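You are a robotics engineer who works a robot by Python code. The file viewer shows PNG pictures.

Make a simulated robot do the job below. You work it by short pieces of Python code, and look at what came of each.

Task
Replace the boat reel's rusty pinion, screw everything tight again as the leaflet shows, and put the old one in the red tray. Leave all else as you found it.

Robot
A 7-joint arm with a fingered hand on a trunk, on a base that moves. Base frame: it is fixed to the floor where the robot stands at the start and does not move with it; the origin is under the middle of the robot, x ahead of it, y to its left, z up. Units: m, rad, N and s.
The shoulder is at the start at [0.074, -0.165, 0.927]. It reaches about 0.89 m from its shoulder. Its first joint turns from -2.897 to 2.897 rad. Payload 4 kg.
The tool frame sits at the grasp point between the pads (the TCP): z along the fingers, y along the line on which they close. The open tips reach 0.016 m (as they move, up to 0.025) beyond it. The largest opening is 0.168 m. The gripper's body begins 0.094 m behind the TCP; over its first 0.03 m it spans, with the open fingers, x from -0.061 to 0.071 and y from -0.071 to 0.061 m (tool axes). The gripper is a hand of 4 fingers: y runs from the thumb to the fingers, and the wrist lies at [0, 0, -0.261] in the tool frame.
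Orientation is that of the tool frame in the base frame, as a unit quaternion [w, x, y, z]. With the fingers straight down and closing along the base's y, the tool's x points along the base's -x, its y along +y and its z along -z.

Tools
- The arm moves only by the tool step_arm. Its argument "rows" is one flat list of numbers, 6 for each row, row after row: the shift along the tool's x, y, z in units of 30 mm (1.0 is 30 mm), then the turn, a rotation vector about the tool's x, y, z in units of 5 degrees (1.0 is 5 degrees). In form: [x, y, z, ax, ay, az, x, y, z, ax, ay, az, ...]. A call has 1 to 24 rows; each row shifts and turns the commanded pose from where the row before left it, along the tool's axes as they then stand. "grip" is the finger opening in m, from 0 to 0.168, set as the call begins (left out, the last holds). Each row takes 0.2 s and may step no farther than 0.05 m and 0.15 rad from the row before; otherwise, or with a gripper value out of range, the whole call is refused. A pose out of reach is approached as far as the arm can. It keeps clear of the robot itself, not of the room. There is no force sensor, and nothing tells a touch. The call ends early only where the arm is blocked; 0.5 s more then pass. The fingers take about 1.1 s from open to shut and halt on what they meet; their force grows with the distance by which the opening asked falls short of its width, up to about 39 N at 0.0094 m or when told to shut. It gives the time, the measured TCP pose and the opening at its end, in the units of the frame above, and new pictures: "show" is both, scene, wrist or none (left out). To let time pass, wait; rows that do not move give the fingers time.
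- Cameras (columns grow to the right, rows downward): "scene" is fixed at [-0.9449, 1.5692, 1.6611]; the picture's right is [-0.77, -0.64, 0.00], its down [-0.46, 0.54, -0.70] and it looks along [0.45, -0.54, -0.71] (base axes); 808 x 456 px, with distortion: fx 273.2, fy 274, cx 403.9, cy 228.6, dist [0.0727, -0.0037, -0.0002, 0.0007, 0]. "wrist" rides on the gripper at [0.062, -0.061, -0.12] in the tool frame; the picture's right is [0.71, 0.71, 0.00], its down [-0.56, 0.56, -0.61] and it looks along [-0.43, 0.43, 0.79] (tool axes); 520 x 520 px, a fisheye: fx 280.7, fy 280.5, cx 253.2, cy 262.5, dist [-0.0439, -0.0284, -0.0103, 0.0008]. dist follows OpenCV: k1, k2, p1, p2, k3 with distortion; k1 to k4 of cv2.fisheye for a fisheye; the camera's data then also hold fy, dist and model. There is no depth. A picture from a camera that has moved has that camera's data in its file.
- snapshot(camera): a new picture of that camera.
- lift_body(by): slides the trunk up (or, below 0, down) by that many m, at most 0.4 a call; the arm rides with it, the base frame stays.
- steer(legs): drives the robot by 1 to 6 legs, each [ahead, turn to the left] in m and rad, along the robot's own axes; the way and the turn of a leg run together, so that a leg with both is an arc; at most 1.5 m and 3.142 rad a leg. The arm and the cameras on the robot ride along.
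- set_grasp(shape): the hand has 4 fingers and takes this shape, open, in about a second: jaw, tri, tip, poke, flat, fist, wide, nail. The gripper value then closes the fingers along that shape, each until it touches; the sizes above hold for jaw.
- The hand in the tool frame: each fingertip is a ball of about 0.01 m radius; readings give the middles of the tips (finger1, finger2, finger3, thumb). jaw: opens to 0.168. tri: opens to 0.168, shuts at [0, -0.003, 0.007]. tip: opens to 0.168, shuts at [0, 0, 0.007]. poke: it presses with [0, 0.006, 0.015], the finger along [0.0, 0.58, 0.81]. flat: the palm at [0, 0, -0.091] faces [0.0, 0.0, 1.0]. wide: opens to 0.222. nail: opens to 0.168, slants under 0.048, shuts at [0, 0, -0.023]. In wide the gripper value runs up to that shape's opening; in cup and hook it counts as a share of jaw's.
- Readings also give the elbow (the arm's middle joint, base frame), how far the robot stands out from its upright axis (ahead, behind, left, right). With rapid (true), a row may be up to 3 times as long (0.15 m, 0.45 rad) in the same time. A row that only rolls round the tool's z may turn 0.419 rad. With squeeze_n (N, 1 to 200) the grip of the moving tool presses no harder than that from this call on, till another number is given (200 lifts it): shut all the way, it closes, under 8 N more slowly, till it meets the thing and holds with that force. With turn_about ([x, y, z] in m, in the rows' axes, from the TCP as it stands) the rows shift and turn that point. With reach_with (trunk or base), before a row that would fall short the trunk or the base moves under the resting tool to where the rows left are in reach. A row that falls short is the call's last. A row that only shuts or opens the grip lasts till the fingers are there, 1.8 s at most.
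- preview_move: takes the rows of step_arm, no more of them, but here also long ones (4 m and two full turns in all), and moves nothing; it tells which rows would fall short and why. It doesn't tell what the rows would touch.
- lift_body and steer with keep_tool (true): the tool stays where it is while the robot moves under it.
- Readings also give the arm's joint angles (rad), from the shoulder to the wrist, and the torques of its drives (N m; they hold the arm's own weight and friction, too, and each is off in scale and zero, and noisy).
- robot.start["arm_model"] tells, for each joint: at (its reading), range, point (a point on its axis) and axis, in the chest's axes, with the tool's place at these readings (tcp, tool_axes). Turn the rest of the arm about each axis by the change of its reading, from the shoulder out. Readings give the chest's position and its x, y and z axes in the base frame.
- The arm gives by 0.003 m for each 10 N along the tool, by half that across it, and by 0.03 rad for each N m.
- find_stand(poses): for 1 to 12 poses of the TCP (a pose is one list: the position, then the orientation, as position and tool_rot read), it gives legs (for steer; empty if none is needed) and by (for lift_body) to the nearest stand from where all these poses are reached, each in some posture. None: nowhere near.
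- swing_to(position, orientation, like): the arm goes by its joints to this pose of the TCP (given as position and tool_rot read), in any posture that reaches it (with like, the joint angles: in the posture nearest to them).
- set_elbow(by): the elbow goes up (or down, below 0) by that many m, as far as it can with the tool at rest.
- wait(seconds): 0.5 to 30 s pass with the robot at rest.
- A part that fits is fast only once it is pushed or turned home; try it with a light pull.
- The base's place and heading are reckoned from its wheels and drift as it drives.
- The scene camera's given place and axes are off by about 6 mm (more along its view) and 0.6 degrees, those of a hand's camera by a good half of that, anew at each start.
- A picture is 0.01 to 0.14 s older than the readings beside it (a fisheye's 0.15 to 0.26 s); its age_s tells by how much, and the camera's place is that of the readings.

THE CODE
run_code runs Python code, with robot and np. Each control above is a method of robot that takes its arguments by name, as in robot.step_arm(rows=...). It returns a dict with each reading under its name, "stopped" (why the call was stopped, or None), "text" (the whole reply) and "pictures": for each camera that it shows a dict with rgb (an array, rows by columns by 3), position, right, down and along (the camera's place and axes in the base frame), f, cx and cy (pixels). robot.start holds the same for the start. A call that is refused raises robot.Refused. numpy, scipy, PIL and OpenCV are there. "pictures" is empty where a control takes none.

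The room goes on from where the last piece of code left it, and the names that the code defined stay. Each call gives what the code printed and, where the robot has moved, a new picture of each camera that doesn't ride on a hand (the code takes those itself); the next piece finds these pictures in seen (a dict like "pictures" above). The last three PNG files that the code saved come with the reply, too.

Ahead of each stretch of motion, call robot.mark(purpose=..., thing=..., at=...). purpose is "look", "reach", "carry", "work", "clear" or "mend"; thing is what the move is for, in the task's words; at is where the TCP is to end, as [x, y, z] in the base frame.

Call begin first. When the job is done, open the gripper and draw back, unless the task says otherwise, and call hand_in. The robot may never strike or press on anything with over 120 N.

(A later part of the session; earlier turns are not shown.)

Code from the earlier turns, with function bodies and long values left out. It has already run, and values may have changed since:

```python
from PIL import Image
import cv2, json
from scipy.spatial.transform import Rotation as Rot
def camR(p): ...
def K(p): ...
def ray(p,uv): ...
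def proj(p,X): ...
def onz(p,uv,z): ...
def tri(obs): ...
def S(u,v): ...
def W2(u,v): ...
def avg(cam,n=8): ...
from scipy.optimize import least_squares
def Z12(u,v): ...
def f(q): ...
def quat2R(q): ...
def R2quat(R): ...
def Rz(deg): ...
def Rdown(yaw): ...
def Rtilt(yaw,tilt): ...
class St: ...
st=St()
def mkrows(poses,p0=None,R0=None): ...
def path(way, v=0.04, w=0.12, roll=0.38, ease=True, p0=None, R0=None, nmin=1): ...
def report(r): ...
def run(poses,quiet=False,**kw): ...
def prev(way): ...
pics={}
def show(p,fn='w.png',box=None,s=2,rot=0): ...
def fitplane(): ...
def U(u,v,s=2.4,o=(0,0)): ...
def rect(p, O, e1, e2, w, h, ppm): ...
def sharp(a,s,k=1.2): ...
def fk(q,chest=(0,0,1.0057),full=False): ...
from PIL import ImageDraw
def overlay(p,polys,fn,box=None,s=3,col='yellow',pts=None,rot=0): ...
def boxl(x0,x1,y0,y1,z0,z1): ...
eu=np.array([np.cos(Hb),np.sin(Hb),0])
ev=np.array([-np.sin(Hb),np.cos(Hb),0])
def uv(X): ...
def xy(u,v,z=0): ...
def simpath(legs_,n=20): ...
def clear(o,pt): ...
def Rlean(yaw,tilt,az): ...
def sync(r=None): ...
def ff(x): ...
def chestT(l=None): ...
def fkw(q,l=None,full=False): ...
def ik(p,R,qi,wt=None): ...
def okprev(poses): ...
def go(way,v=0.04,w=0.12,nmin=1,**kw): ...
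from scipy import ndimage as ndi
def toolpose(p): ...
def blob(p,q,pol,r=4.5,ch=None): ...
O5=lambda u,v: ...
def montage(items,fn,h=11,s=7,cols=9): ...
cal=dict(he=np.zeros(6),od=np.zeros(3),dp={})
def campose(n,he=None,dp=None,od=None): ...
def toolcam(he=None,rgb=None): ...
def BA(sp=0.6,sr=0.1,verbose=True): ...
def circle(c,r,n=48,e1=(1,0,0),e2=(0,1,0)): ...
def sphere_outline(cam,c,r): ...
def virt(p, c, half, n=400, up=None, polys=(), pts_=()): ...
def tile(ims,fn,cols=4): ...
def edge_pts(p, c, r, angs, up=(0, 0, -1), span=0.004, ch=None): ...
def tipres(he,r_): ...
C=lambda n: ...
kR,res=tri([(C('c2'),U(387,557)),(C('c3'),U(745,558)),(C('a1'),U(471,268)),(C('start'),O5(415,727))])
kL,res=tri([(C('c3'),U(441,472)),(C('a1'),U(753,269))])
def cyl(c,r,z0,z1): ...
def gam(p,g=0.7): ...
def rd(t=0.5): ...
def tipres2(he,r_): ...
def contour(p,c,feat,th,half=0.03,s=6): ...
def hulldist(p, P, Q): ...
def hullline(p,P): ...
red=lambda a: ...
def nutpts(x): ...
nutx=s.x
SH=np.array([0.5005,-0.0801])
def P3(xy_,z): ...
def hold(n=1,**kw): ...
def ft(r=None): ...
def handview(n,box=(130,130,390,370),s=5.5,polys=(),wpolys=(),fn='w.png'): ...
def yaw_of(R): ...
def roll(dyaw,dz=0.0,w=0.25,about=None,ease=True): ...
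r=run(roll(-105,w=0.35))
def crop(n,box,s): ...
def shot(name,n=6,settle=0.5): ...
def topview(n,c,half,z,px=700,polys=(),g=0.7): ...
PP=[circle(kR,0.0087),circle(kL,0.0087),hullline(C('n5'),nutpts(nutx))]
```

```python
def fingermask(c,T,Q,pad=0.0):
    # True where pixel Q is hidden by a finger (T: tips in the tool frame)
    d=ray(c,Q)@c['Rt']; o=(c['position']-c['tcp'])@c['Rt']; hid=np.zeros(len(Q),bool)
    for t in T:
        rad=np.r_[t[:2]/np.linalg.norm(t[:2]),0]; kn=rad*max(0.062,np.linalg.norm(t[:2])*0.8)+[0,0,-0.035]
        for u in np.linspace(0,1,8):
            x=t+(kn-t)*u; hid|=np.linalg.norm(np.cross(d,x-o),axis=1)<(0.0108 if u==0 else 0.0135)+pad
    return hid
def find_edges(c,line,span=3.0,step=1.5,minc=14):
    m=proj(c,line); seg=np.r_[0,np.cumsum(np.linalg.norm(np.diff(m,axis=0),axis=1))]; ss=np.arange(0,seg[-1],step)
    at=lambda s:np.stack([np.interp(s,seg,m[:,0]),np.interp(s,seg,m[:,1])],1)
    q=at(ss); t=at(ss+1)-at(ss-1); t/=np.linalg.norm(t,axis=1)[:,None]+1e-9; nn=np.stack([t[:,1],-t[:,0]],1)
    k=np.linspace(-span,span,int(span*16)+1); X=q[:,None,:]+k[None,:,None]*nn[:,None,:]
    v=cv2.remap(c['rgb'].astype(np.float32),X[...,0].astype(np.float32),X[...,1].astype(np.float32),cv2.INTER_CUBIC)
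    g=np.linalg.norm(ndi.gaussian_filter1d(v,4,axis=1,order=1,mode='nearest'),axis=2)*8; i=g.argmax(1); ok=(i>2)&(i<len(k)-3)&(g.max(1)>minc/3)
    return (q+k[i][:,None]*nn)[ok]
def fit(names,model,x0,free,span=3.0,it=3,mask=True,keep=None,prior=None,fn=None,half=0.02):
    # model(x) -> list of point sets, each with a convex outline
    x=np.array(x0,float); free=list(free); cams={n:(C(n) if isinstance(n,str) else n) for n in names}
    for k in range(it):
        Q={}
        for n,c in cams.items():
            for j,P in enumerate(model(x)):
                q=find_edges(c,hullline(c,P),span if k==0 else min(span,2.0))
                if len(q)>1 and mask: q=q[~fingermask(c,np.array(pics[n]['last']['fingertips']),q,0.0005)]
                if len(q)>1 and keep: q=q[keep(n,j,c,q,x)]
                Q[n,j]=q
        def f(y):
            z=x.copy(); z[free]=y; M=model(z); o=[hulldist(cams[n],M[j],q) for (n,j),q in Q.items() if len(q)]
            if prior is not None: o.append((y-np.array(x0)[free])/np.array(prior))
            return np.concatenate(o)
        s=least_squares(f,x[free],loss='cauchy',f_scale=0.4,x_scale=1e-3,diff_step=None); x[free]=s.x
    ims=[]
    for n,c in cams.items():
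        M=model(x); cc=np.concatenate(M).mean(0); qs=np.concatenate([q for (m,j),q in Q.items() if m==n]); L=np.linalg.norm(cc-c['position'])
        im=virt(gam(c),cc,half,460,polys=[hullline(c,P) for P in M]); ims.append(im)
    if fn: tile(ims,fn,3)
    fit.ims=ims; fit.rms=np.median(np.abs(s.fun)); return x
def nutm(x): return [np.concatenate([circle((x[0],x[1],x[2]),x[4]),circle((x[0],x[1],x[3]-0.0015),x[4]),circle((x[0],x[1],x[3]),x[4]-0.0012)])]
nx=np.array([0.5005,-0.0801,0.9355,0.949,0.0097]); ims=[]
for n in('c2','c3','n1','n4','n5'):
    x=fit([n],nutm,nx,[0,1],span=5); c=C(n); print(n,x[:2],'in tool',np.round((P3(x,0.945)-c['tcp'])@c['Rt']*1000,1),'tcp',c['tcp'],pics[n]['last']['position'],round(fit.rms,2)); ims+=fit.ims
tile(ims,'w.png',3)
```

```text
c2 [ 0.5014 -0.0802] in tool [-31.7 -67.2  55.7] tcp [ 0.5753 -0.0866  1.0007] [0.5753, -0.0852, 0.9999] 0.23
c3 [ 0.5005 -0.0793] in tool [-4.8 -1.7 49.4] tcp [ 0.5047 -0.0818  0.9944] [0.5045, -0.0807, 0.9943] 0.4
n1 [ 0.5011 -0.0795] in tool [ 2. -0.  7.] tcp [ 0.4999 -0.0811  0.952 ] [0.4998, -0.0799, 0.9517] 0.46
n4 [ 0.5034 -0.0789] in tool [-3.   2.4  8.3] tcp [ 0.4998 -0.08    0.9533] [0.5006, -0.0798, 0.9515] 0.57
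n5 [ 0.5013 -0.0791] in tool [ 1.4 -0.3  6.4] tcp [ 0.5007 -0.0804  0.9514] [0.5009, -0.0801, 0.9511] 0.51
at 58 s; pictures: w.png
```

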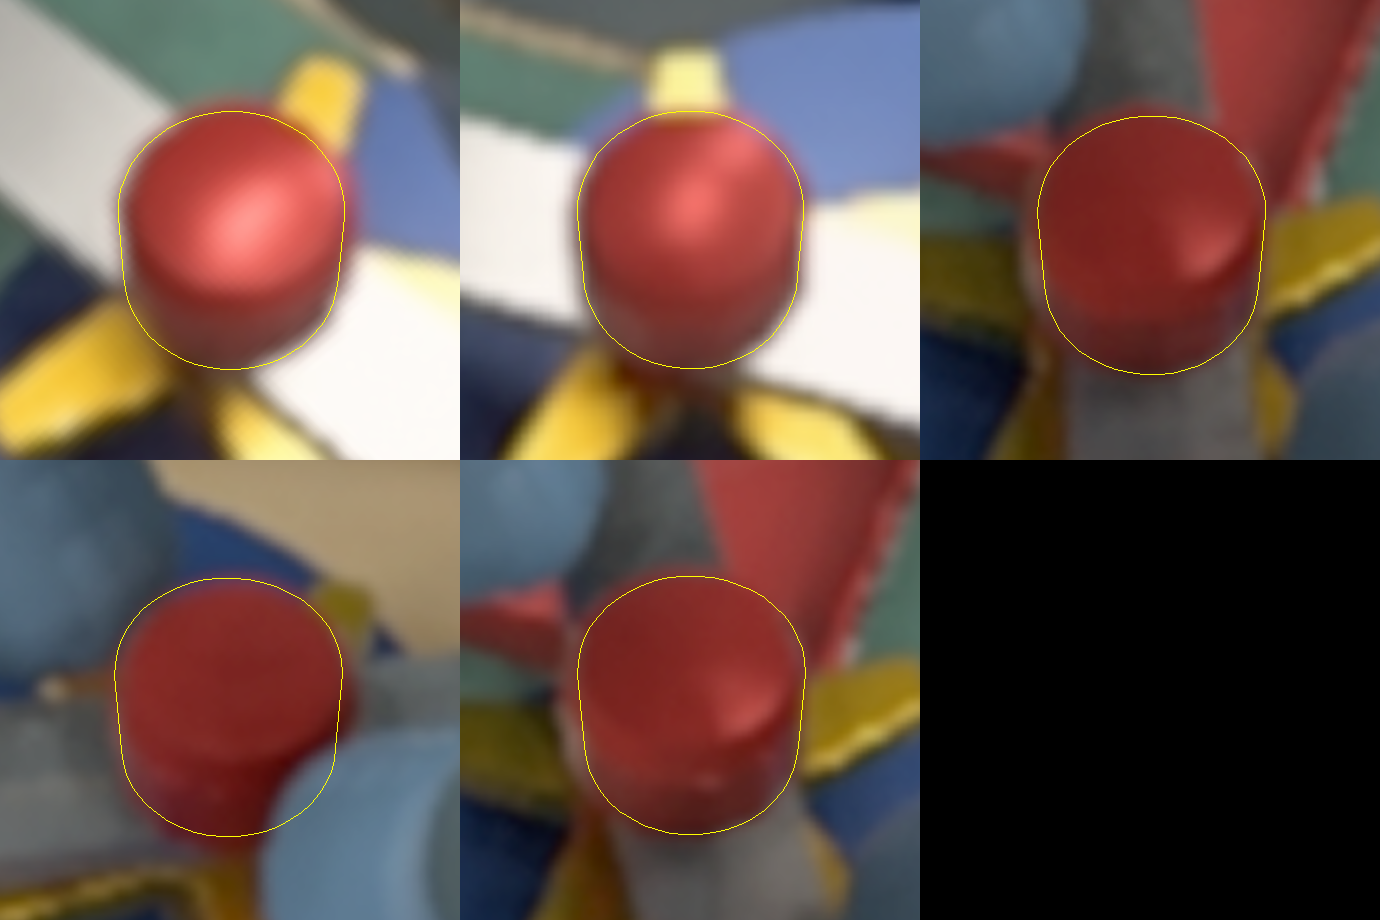

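```python
SH=np.array([0.5013,-0.0795]); nx[:2]=SH; nx[4]=0.010
r=run([(P3(SH,0.9525),st.R)],quiet=True)
r=hold(grip=0.0,squeeze_n=15); ft()
r=run(roll(135,dz=0.0005,w=0.22)); ft()
p=shot('n6',4); report(st.last); ft()
tile([handview('n6',s=3),topview('n6',SH,0.06,0.953,720,PP[:2])],'w.png',2)
```

```text
t 59.7 pos [0.5018, -0.0797, 0.9508] err mm [ 0.5 -0.2 -1.7] rot err deg [-0.    0.26  0.  ] grip 0.0181 stopped None
  tips mm [[119.1, -0.2, -9.5], [0.0, 18.3, 6.7], [-118.8, 0.6, -8.4], [0.0, -16.5, 5.3]] q7 1.623 tq [-0.14, 0.0, -15.27, -6.02, 0.05, -0.1, 0.04]
t 62.5 pos [0.504, -0.0798, 0.9511] err mm [ 2.7 -0.3 -1.9] rot err deg [ 0.11  0.01 -0.17] grip 0.0187 stopped None
  tips mm [[98.1, -0.6, 4.3], [0.1, 17.7, 5.8], [-98.4, 0.1, 5.8], [0.0, -16.5, 5.3]] q7 -0.696 tq [-0.66, -1.05, -13.63, -5.75, -1.03, 0.14, -0.04]
t 63.0 pos [0.5038, -0.0796, 0.9511] err mm [ 2.5 -0.1 -1.9] rot err deg [ 0.13 -0.22  0.18] grip 0.0187 stopped None
  tips mm [[98.1, -0.6, 4.3], [0.1, 17.7, 5.8], [-98.4, 0.1, 5.8], [0.0, -16.5, 5.3]] q7 -0.698 tq [-1.72, -1.94, -13.57, -5.93, -1.23, 0.08, -0.01]
at 63 s; pictures: scene, w.png
```

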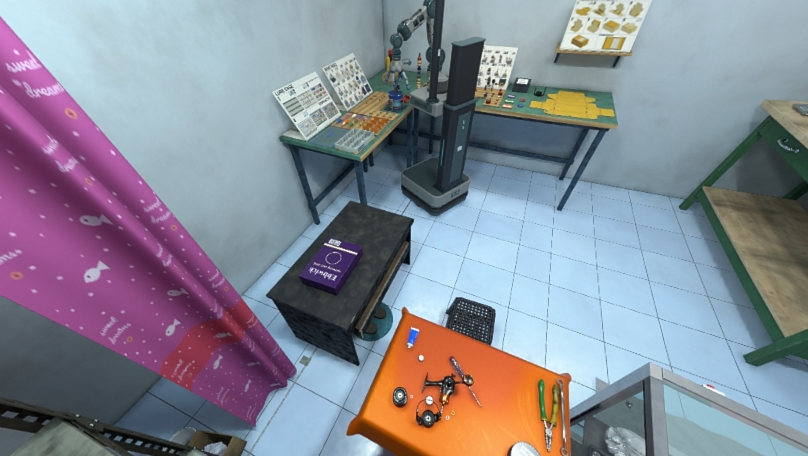

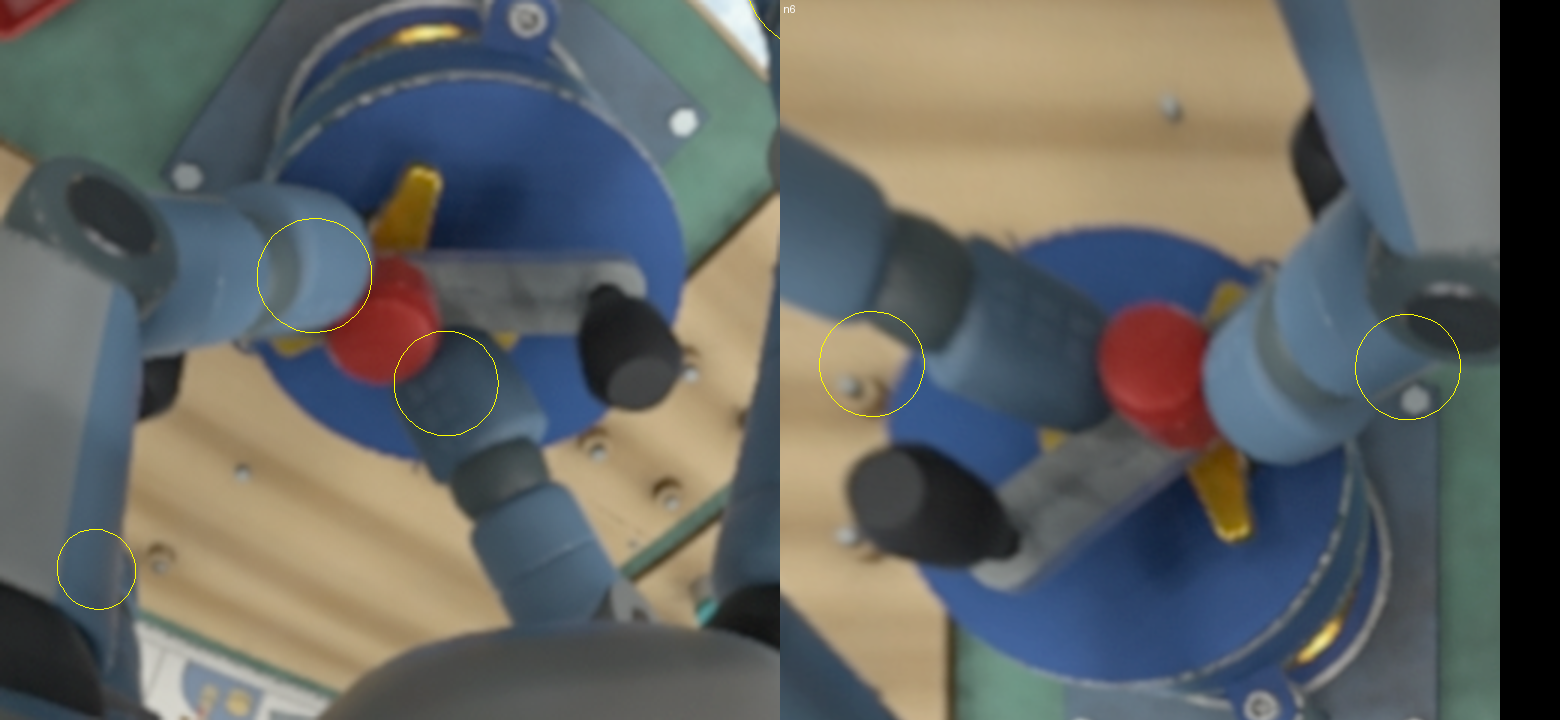

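```python
r=run(roll(118,dz=0.001,w=0.25)); ft()
p=shot('n7',4); report(st.last); ft()
tile([handview('n7',s=3,wpolys=[hullline(C('n7'),nutm(nx)[0])]),topview('n7',SH,0.06,0.953,720,PP[:2])],'w.png',2)
```

```text
t 65.5 pos [0.5026, -0.0799, 0.9512] err mm [ 1.3 -0.4 -2.8] rot err deg [ 0.21 -0.1  -0.08] grip 0.0183 stopped None
  tips mm [[96.7, 0.6, 4.3], [0.1, 17.7, 5.8], [-98.4, 0.1, 5.8], [0.5, -16.8, 5.3]] q7 -2.74 tq [0.81, -0.92, -12.5, -5.98, -0.18, 0.44, -0.03]
t 66.0 pos [0.5026, -0.0799, 0.9511] err mm [ 1.3 -0.4 -2.9] rot err deg [ 0.21 -0.1  -0.08] grip 0.018 stopped None
  tips mm [[96.7, 0.6, 4.3], [0.1, 17.7, 5.8], [-98.4, 0.1, 5.8], [0.5, -16.8, 5.3]] q7 -2.74 tq [0.33, -0.28, -11.97, -6.03, -0.2, 0.42, 0.02]
at 66 s; pictures: scene, w.png
```

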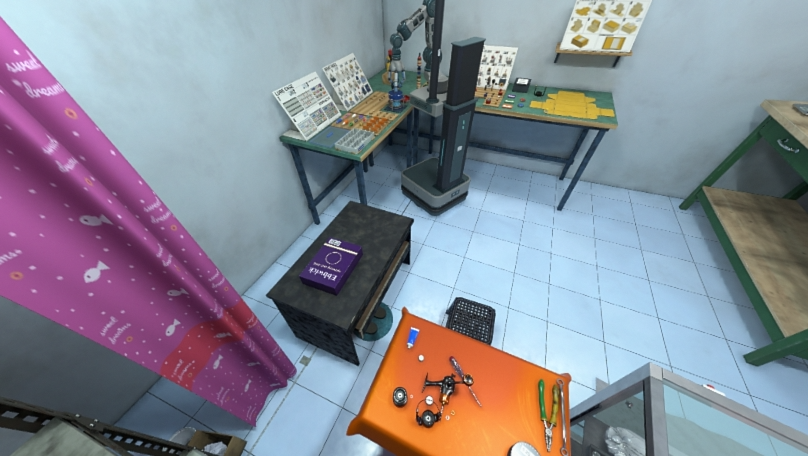

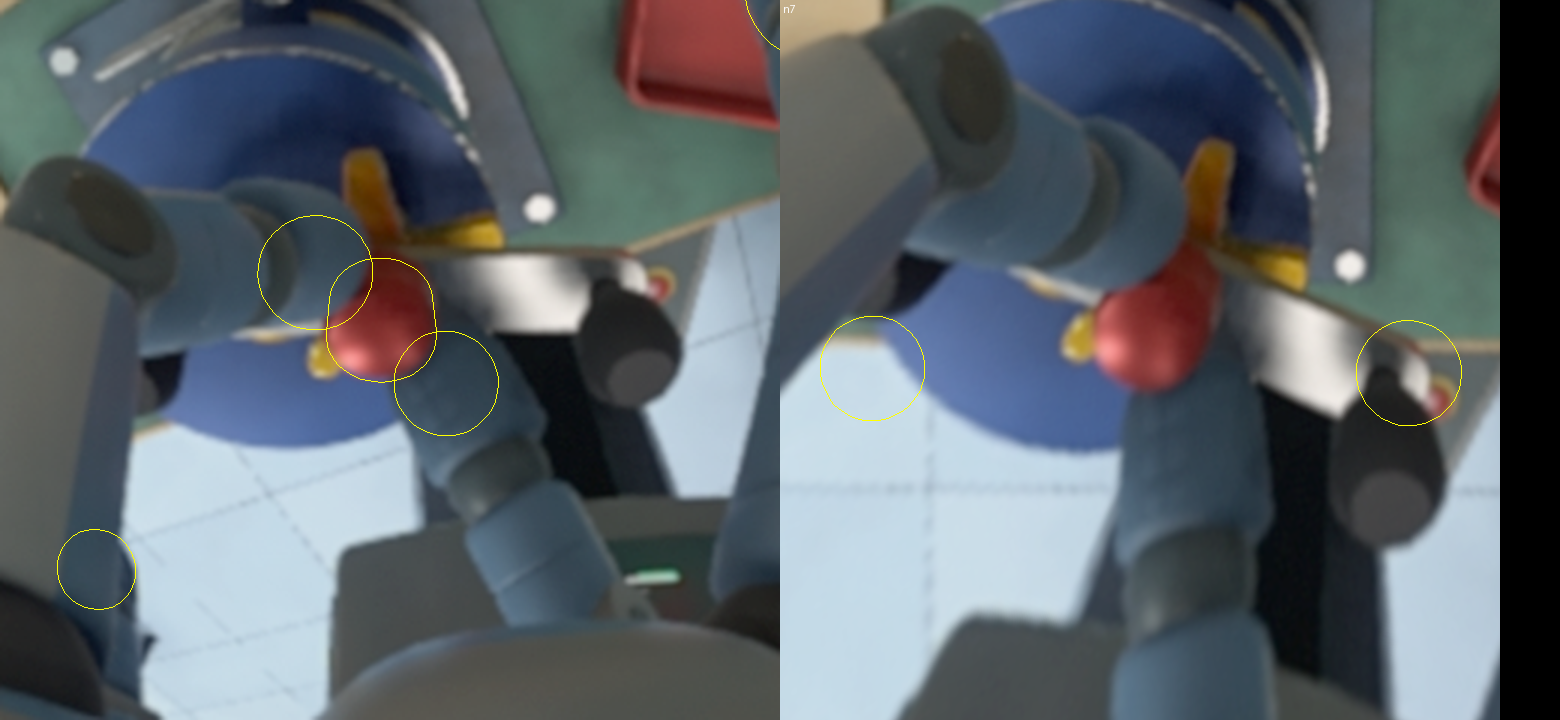

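```python
r=hold(grip=0.040); ft()
r=run(roll(-253,dz=-0.002,w=0.35)); ft()
p=shot('n8',6); report(st.last)
tile([crop('n5',(200,130,330,340),5.5),crop('n8',(200,130,330,340),5.5)],'w.png',2)
def shift(a,b,box):
    A=cv2.cvtColor(pics[a]['rgb'],cv2.COLOR_RGB2GRAY).astype(np.float32); B=cv2.cvtColor(pics[b]['rgb'],cv2.COLOR_RGB2GRAY).astype(np.float32)
    Y,X=np.mgrid[box[1]:box[3],box[0]:box[2]].astype(float); T=A[box[1]:box[3],box[0]:box[2]]
    s=least_squares(lambda x:(ndi.map_coordinates(B,[Y+x[1],X+x[0]],order=3)*x[2]+x[3]-T).ravel(),[0,0,1,0],loss='soft_l1',f_scale=3,diff_step=None,x_scale=[1,1,.1,5]); return np.round(s.x[:2],2)
print('star R',shift('n5','n8',(284,214,308,238)),'star L',shift('n5','n8',(216,224,238,246)),'nut far',shift('n5','n8',(246,244,266,260)))
```

```text
t 67.4 pos [0.5022, -0.0801, 0.9545] err mm [ 0.9 -0.6  0.5] rot err deg [ 0.21 -0.1  -0.08] grip 0.0421 stopped None
  tips mm [[122.7, 1.3, -11.4], [-0.1, 29.3, 5.3], [-122.9, -0.1, -11.9], [-0.1, -29.5, 5.7]] q7 -2.74 tq [0.1, 0.14, -10.41, -5.69, 0.01, -0.05, 0.01]
t 70.7 pos [0.5017, -0.0791, 0.9529] err mm [0.4 0.4 0.9] rot err deg [-0.2 -0.1  0. ] grip 0.0406 stopped None
  tips mm [[123.9, -0.1, -14.0], [-0.2, 27.1, 6.7], [-124.1, 0.0, -12.3], [-0.1, -29.9, 7.1]] q7 1.62 tq [1.85, 1.26, -11.78, -3.27, 0.77, 0.37, 0.09]
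t 71.2 pos [0.5013, -0.0774, 0.9529] err mm [0.  2.1 0.9] rot err deg [-0.2  -0.36  0.16] grip 0.0398 stopped None
star R [-1.05  0.16] star L [-0.01  0.47] nut far [0.16 1.13]
at 71 s; pictures: scene, w.png
```

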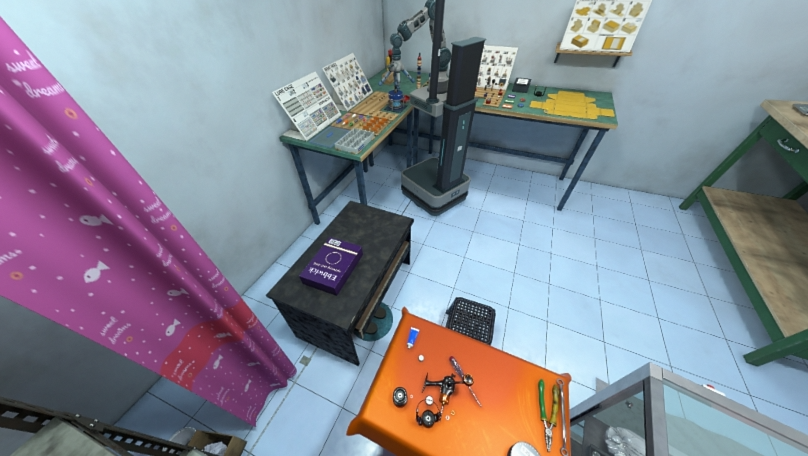

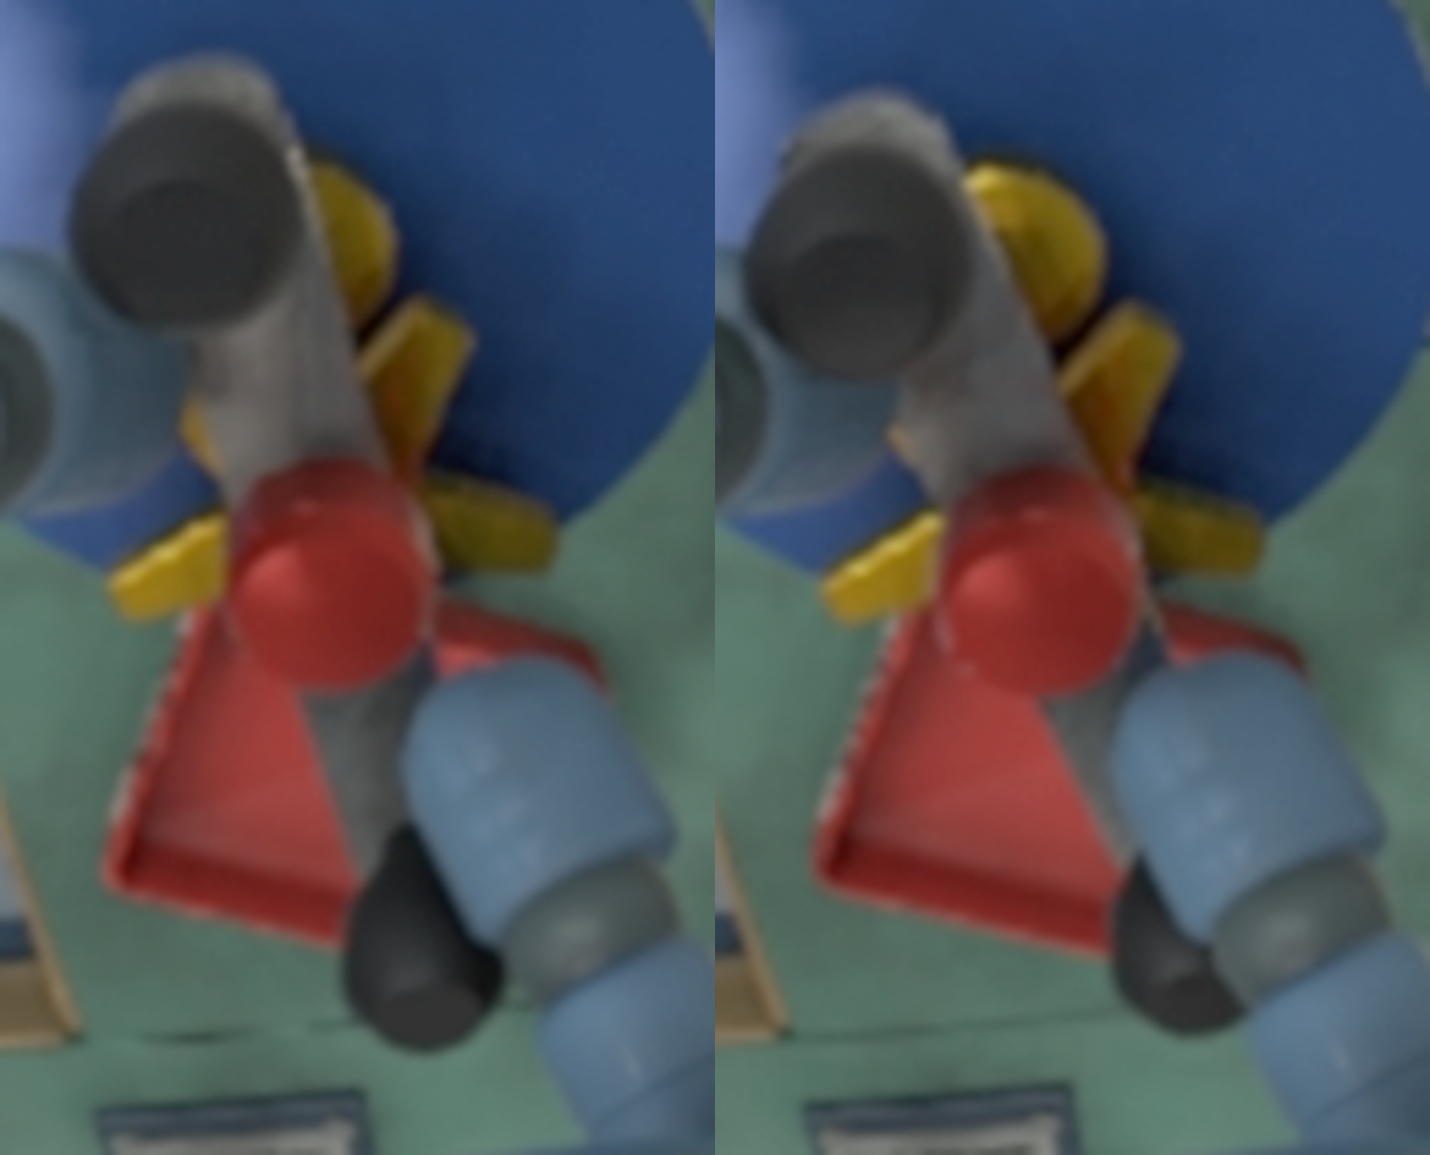

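```python
r=hold(grip=0.0,squeeze_n=15); ft()
r=run(roll(254,dz=0.004,w=0.28)); ft()
p=shot('n9',4); report(st.last); ft()
tile([handview('n7',s=3,wpolys=[hullline(C('n7'),nutm(nx)[0])]),handview('n9',s=3,wpolys=[hullline(C('n9'),nutm(nx)[0])])],'w.png',2)
```

```text
t 72.0 pos [0.5017, -0.0802, 0.9552] err mm [ 0.4 -0.7  3.2] rot err deg [-0.3  -0.41  0.1 ] grip 0.0272 stopped None
  tips mm [[123.7, 0.3, -11.4], [-0.6, 23.8, 5.6], [-124.1, 0.0, -12.3], [0.3, -23.4, 7.6]] q7 1.616 tq [0.21, -0.04, -11.45, -4.22, -0.37, -0.36, 0.08]
t 75.8 pos [0.5013, -0.077, 0.9511] err mm [ 0.   2.5 -4.9] rot err deg [-0.05 -0.1   0.05] grip 0.0171 stopped None
  tips mm [[99.0, -0.2, 4.5], [0.2, 16.8, 4.6], [-97.6, -0.1, 5.5], [0.7, -16.5, 6.9]] q7 -2.759 tq [0.88, -0.62, -12.97, -5.72, -0.14, 0.46, -0.04]
t 76.3 pos [0.5013, -0.077, 0.9511] err mm [ 0.   2.5 -4.9] rot err deg [ 0.05 -0.15  0.05] grip 0.0171 stopped None
  tips mm [[99.0, -0.2, 4.5], [0.2, 16.8, 4.6], [-97.6, -0.1, 5.5], [0.7, -16.5, 6.9]] q7 -2.758 tq [0.7, 0.05, -12.67, -5.98, -0.15, 0.55, 0.01]
at 76 s; pictures: scene, w.png
```

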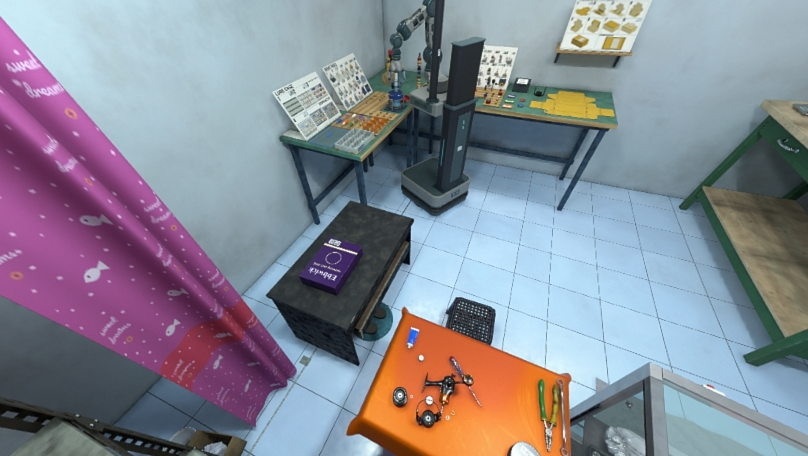

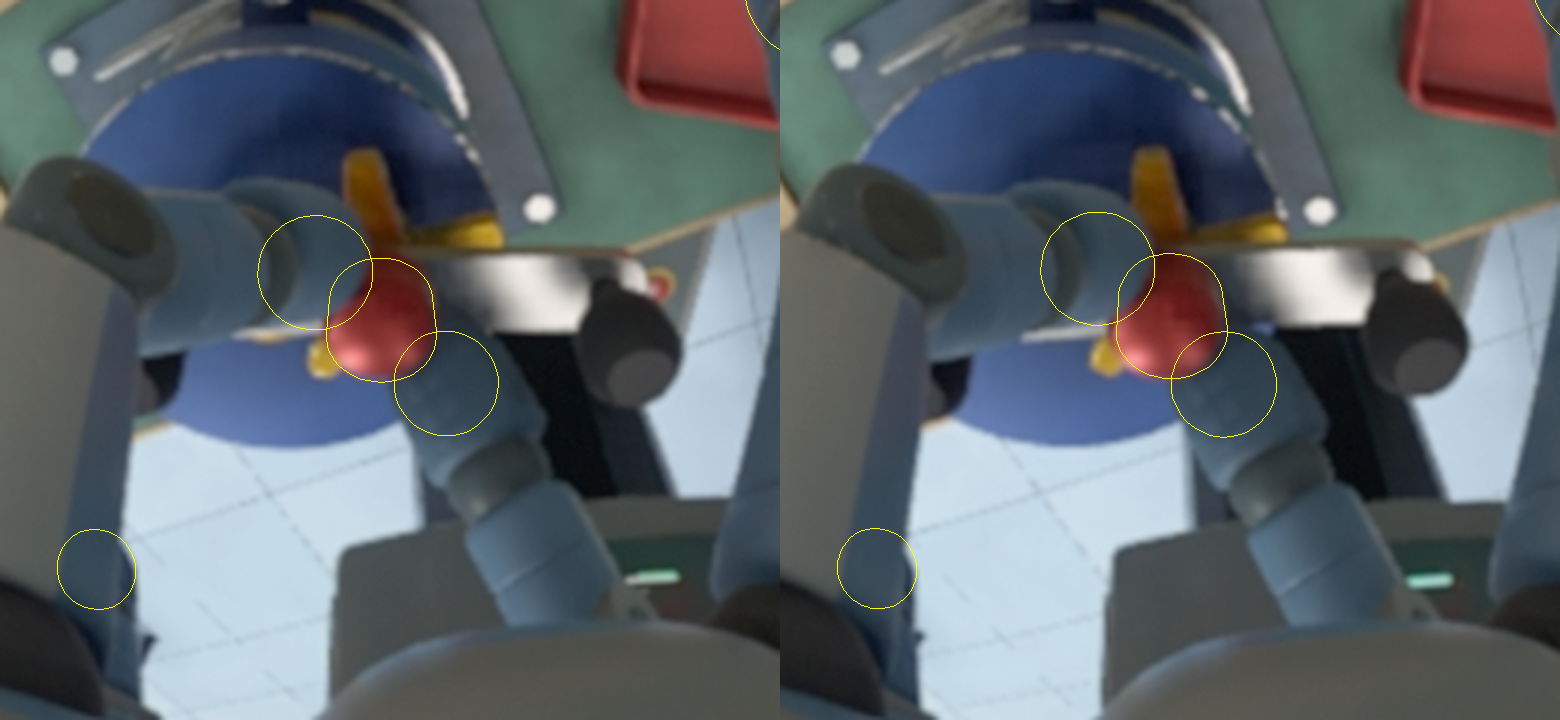

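```python
tile([crop('n7',(215,170,315,270),7),crop('n9',(215,170,315,270),7)],'w.png',2)
for nm,b in dict(starTop=(240,175,262,195),starR=(280,198,302,212),starTip=(230,243,242,258),nutfar=(246,248,262,262),nutR=(266,214,280,234),cover=(230,268,255,286)).items(): print(nm,shift('n7','n9',b))
```

```text
starTop [ 2.63 -0.57]
starR [ 1.88 -0.18]
starTip [ 0.42 -0.57]
nutfar [ 0.02 -0.11]
nutR [ 0.1  -1.12]
cover [ 0.02 -0.58]
at 76 s; pictures: w.png
```

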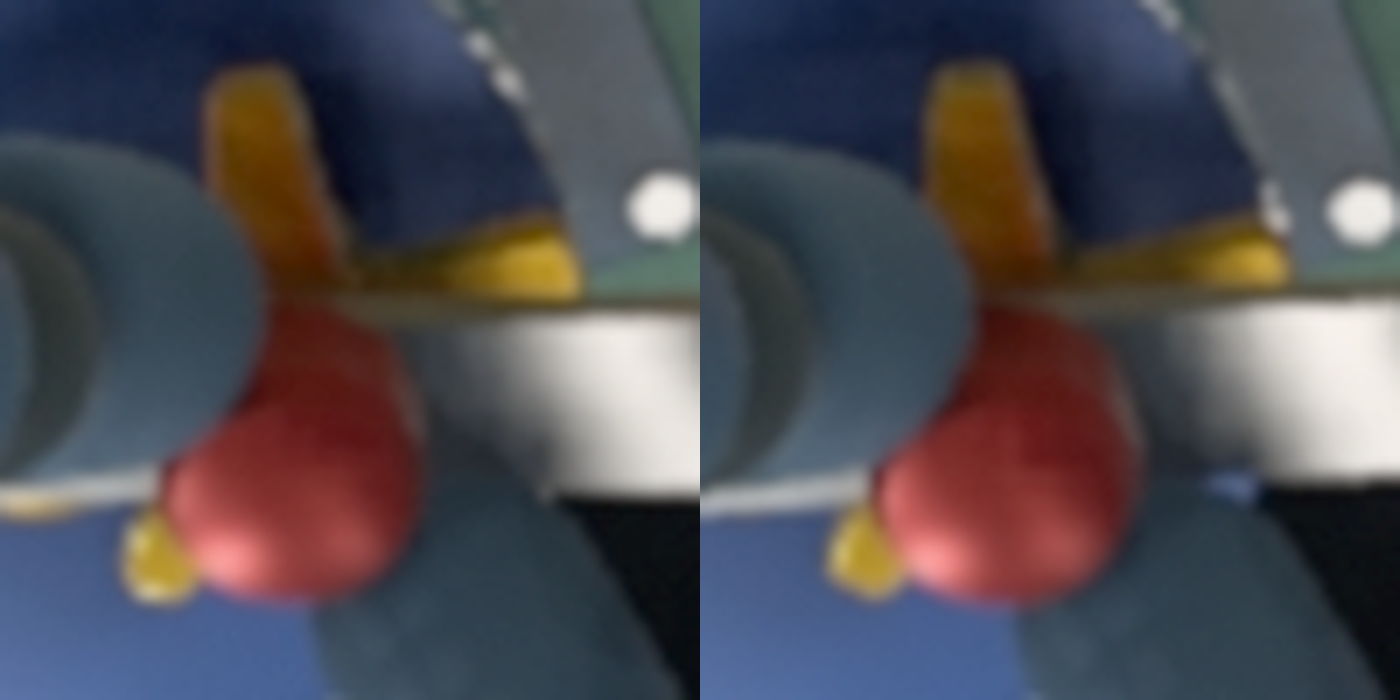

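```python
def helix(c,keys,w=0.36):
    # keys: list of (yaw,z) from the present pose on; rows spaced evenly
    out=[]
    for (y0,z0),(y1,z1) in zip(keys[:-1],keys[1:]):
        n=max(1,int(np.ceil(max(abs(np.radians(y1-y0))/w,abs(z1-z0)/0.014))))
        out+=[(P3(c,z0+(z1-z0)*k/n),Rdown(y0+(y1-y0)*k/n)) for k in range(1,n+1)]
    return out
def grip_settle(g,**kw):
    r=hold(grip=g,quiet=True,**kw)
    for i in range(4):
        w0=r['grip_width']; r=rd(0.5)
        if abs(r['grip_width']-w0)<0.0012: break
    return r
try:
    print(robot.preview_move(rows=mkrows(helix(SH,[(128,0.956),(128,0.97),(110,0.981),(-125,0.981),(-138,0.97),(-138,0.953)])))['text'])
except robot.Refused as e: print(e)
```

```text
every row is in reach
fingertips at the last pose, as now bent (base frame): [[0.574, -0.014, 0.946], [0.513, -0.092, 0.946], [0.429, -0.146, 0.946], [0.49, -0.068, 0.944]]
at 76 s; pictures: scene
```

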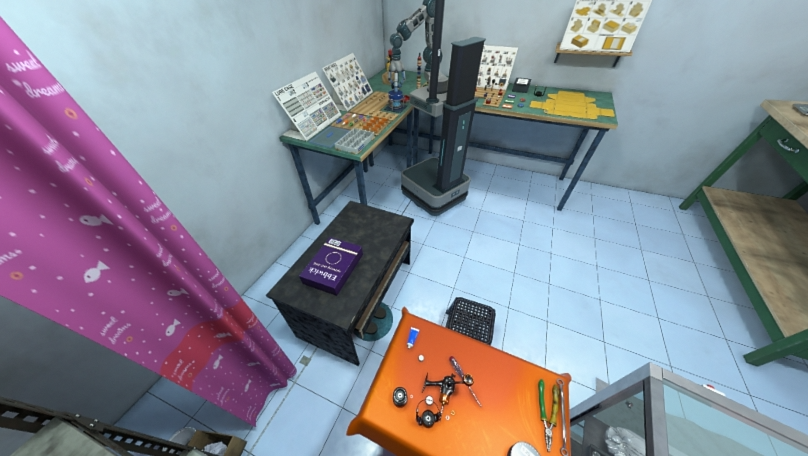

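```python
def nut_return(z):
    hold(grip=0.038,quiet=True)
    return run(helix(SH,[(128,st.p[2]),(128,0.968),(105,0.981),(-118,0.981),(-138,0.968),(-138,z)]),quiet=True)
nut_return(0.9535); p=shot('n10',4); report(st.last); ft()
r=hold(grip=0.0,squeeze_n=15); ft()
r=run(roll(266,dz=0.0035,w=0.3)); ft()
p=shot('n11',4); report(st.last)
tile([crop('n10',(200,130,330,340),4),crop('n9',(215,170,315,270),5.2),crop('n11',(215,170,315,270),5.2)],'w.png',3)
for nm,b in dict(starTop=(240,175,262,195),starTip=(230,243,242,258),nutfar=(246,248,262,262),cover=(230,268,255,286)).items(): print(nm,shift('n7','n11',b))
```

```text
Traceback (most recent call last):
  File "code42", line 5, in <module>
    nut_return(0.9535); p=shot('n10',4); report(st.last); ft()
    ~~~~~~~~~~^^^^^^^^
  File "code42", line 4, in nut_return
    return run(helix(SH,[(128,st.p[2]),(128,0.968),(105,0.981),(-118,0.981),(-138,0.968),(-138,z)]),quiet=True)
  File "code3", line 53, in run
    r=robot.step_arm(rows=mkrows(ch),**kw); st.last=r
Refused: row 2 steps farther than a row can; nothing moved
at 78 s; pictures: scene
```

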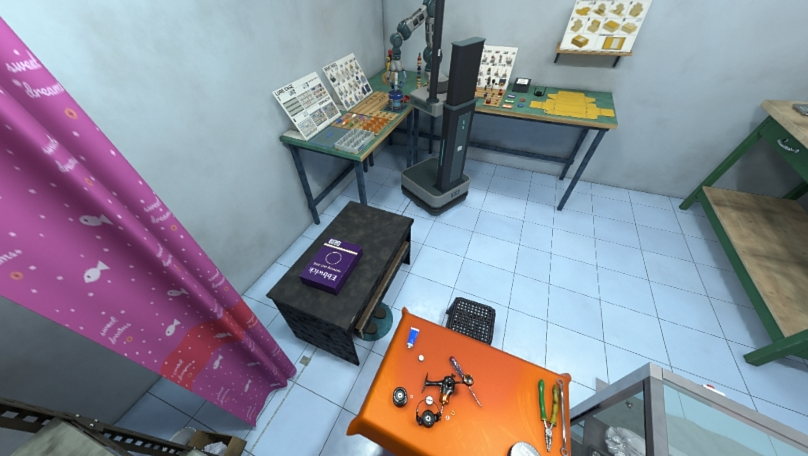

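```python
def helix(c,keys,w=0.38):
    out=[]
    for (y0,z0),(y1,z1) in zip(keys[:-1],keys[1:]):
        n=max(1,int(np.ceil(max(abs(np.radians(y1-y0))/w,abs(z1-z0)/0.014))))
        if abs(z1-z0)/n>0.0004: n=max(n,int(np.ceil(abs(np.radians(y1-y0))/0.147)))
        out+=[(P3(c,z0+(z1-z0)*k/n),Rdown(y0+(y1-y0)*k/n)) for k in range(1,n+1)]
    return out
def nut_return(z,open_=True):
    if open_: hold(grip=0.038,quiet=True)
    return run(helix(SH,[(128,st.p[2]),(128,0.968),(120,0.981),(-130,0.981),(-138,0.968),(-138,z)]),quiet=True)
nut_return(0.9535,False); p=shot('n10',4); report(st.last); ft()
r=hold(grip=0.0,squeeze_n=15); ft()
r=run(roll(266,dz=0.0035,w=0.3)); ft()
p=shot('n11',4); report(st.last)
tile([crop('n10',(200,130,330,340),4),crop('n9',(215,170,315,270),5.2),crop('n11',(215,170,315,270),5.2)],'w.png',3)
for nm,b in dict(starTop=(240,175,262,195),starTip=(230,243,242,258),nutfar=(246,248,262,262),cover=(230,268,255,286)).items(): print(nm,shift('n7','n11',b))
```

```text
t 82.0 pos [0.5017, -0.0808, 0.9527] err mm [ 0.4 -1.3 -0.8] rot err deg [-0.15  0.07  0.31] grip 0.0378 stopped None
  tips mm [[124.2, -0.2, -12.4], [0.5, 27.7, 7.1], [-124.0, 0.5, -11.9], [0.0, -28.4, 6.9]] q7 1.831 tq [0.38, 0.03, -14.87, -5.7, -0.05, -0.04, 0.01]
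t 84.5 pos [0.5016, -0.0803, 0.9517] err mm [ 0.3 -0.8 -1.8] rot err deg [-0.15  0.07  0.31] grip 0.0156 stopped None
  tips mm [[98.2, 0.2, 4.9], [-0.3, 15.5, 6.0], [-105.6, -0.1, 1.6], [0.3, -16.4, 5.7]] q7 1.831 tq [0.3, 0.35, -15.8, -6.4, 0.11, -0.06, 0.01]
t 88.3 pos [0.5021, -0.0785, 0.9525] err mm [ 0.8  1.  -4.5] rot err deg [0.1  0.21 0.56] grip 0.0153 stopped None
  tips mm [[97.9, 1.0, 5.1], [-0.3, 15.5, 6.0], [-98.9, 0.2, 4.7], [0.3, -16.4, 5.7]] q7 -2.77 tq [1.35, 1.2, -14.54, -6.35, 0.27, 0.51, 0.0]
t 89.0 pos [0.5021, -0.0785, 0.9525] err mm [ 0.8  1.  -4.5] rot err deg [0.1  0.21 0.56] grip 0.0153 stopped None
starTop [ 1.41 -0.99]
starTip [-0.73 -2.04]
nutfar [-0.03 -0.06]
cover [ 0. -0.]
at 89 s; pictures: scene, w.png
```

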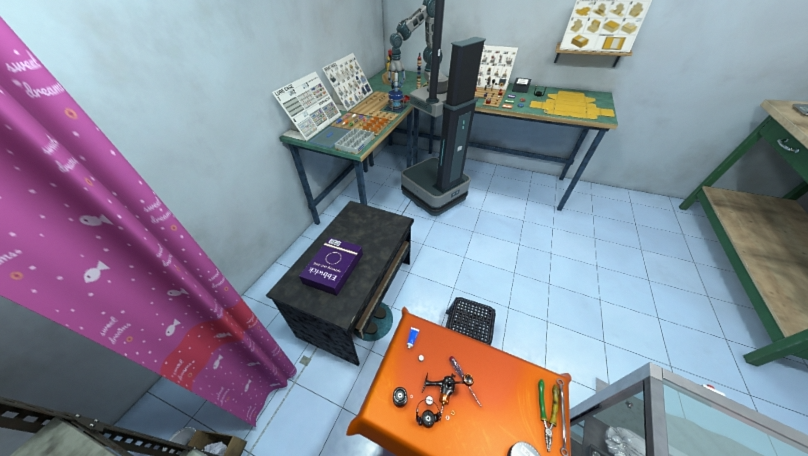

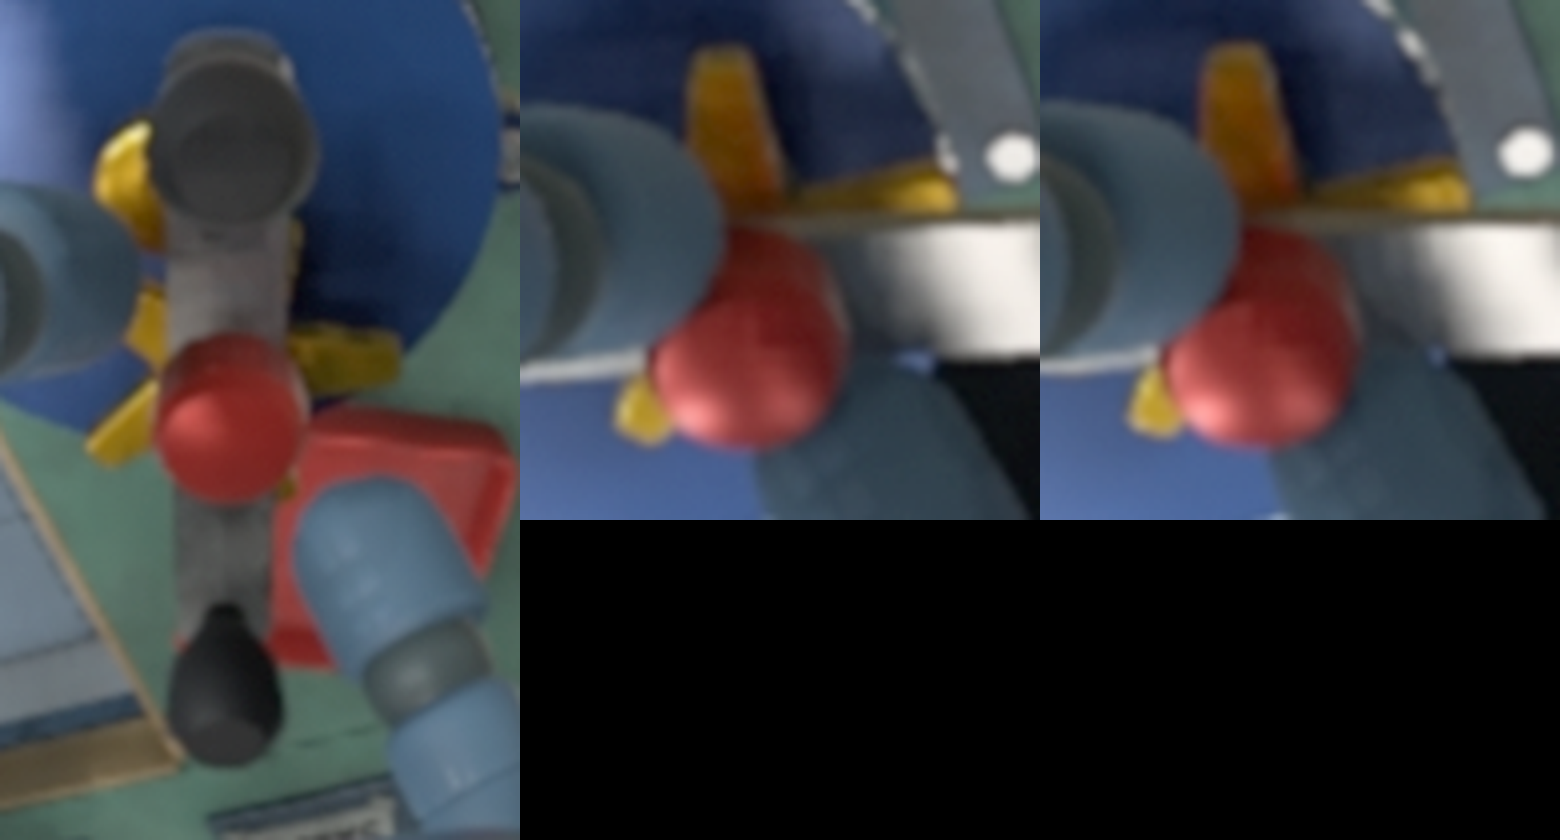

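```python
tot=878; z=0.954
for k in range(3):
    nut_return(z); r=hold(grip=0.0,squeeze_n=15,quiet=True)
    r=run(roll(266,dz=0.0035,w=0.33)); tot+=266; ft()
    if r['position'][2]-st.p[2]>-0.002: print('free?'); break
    z+=0.0007
p=shot('n12',4); report(st.last); print(tot)
tile([crop('n11',(200,150,330,280),5.5),crop('n12',(200,150,330,280),5.5)],'w.png',3)
for nm,b in dict(starTop=(240,175,262,195),starTip=(230,243,242,258),nutfar=(246,248,262,262)).items(): print(nm,shift('n11','n12',b))
```

```text
t 100.0 pos [0.5024, -0.0794, 0.9524] err mm [ 1.1  0.1 -5.1] rot err deg [0.15 0.05 0.41] grip 0.0178 stopped None
  tips mm [[98.1, 0.1, 4.2], [-0.4, 16.2, 5.3], [-97.6, -0.1, 4.9], [-0.9, -16.9, 6.0]] q7 -2.768 tq [-0.58, 0.21, -11.97, -6.16, -0.39, 0.58, -0.02]
t 110.5 pos [0.5021, -0.0793, 0.9531] err mm [ 0.8  0.2 -5.1] rot err deg [0.1  0.21 0.41] grip 0.0181 stopped None
  tips mm [[99.1, 0.1, 4.9], [-1.0, 16.0, 5.6], [-96.7, -0.2, 5.0], [0.2, -17.2, 6.5]] q7 -2.766 tq [-1.24, -0.98, -13.45, -5.93, -0.8, 0.24, 0.0]
t 120.9 pos [0.5013, -0.0786, 0.9539] err mm [ 0.   0.9 -5. ] rot err deg [ 0.1  -0.05  0.56] grip 0.0161 stopped None
  tips mm [[97.0, 0.0, 5.2], [0.0, 16.1, 5.9], [-98.2, 0.2, 5.2], [0.1, -16.5, 6.3]] q7 -2.766 tq [0.3, -0.4, -10.3, -4.43, -0.04, 0.35, 0.01]
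t 121.4 pos [0.5013, -0.0786, 0.9539] err mm [ 0.   0.9 -5. ] rot err deg [0.15 0.05 0.3 ] grip 0.0161 stopped None
1676
starTop [-0.01 -0.22]
starTip [-0.01 -0.84]
nutfar [-0.16  3.62]
at 121 s; pictures: scene, w.png
```

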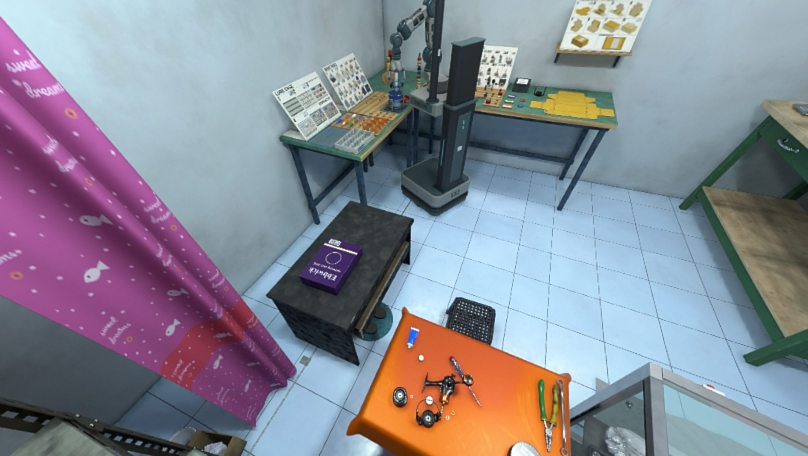

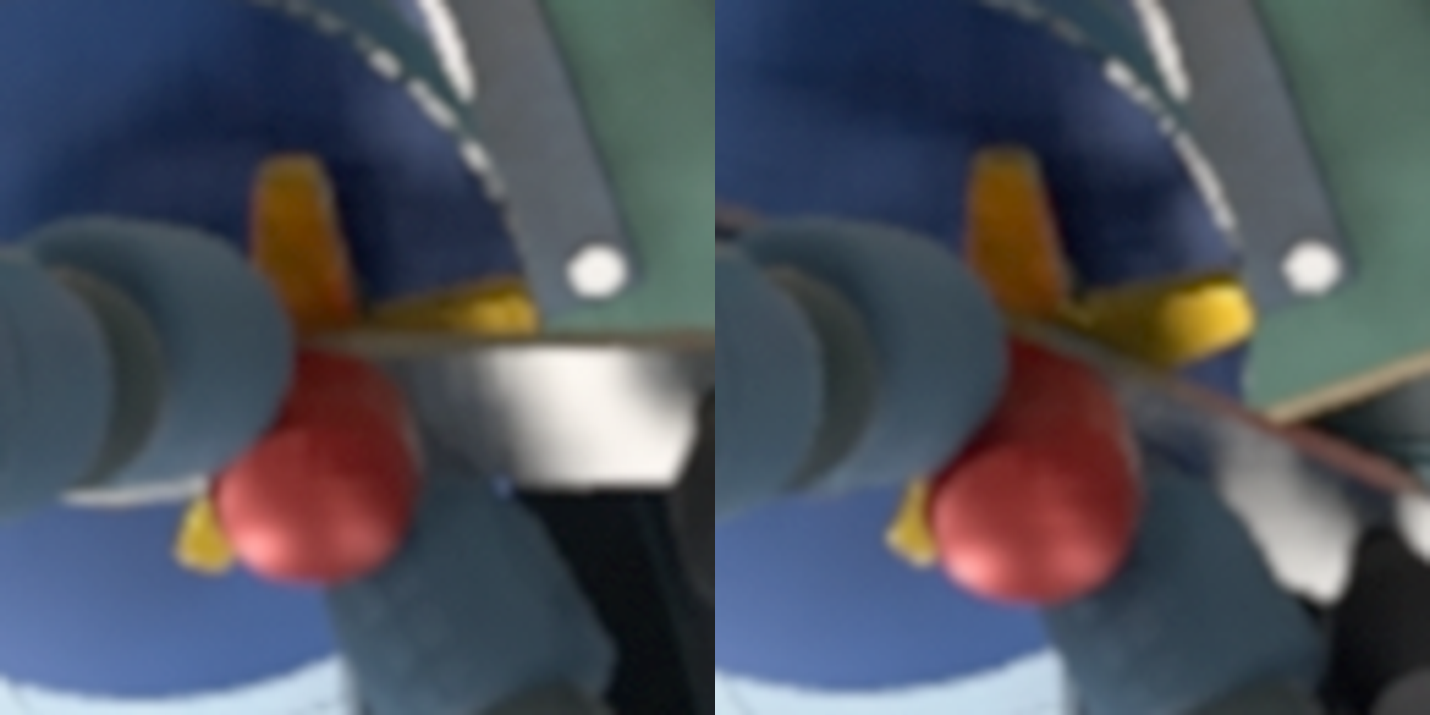

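```python
r=run([(st.p+[0,0,0.002],st.R),(st.p+[0,0,0.004],st.R)]); ft()
p=shot('n13',4); report(st.last); ft()
tile([crop('n12',(200,150,330,280),5.5),crop('n13',(200,150,330,280),5.5)],'w.png',3)
```

```text
t 122.1 pos [0.5026, -0.0796, 0.9585] err mm [ 1.3 -0.1 -4.4] rot err deg [0.05 0.1  0.3 ] grip 0.016 stopped None
  tips mm [[97.0, 0.0, 5.2], [0.0, 16.1, 5.9], [-98.2, 0.2, 5.2], [0.1, -16.5, 6.3]] q7 -2.765 tq [0.87, -0.74, -10.88, -5.45, 0.01, 0.03, 0.02]
t 122.6 pos [0.5024, -0.0797, 0.9586] err mm [ 1.1 -0.2 -4.3] rot err deg [0.05 0.1  0.3 ] grip 0.016 stopped None
  tips mm [[97.0, 0.0, 5.2], [0.0, 16.1, 5.9], [-98.2, 0.2, 5.2], [0.1, -16.5, 6.3]] q7 -2.763 tq [-0.04, -0.02, -10.38, -5.79, -0.02, -0.1, 0.01]
at 123 s; pictures: scene, w.png
```

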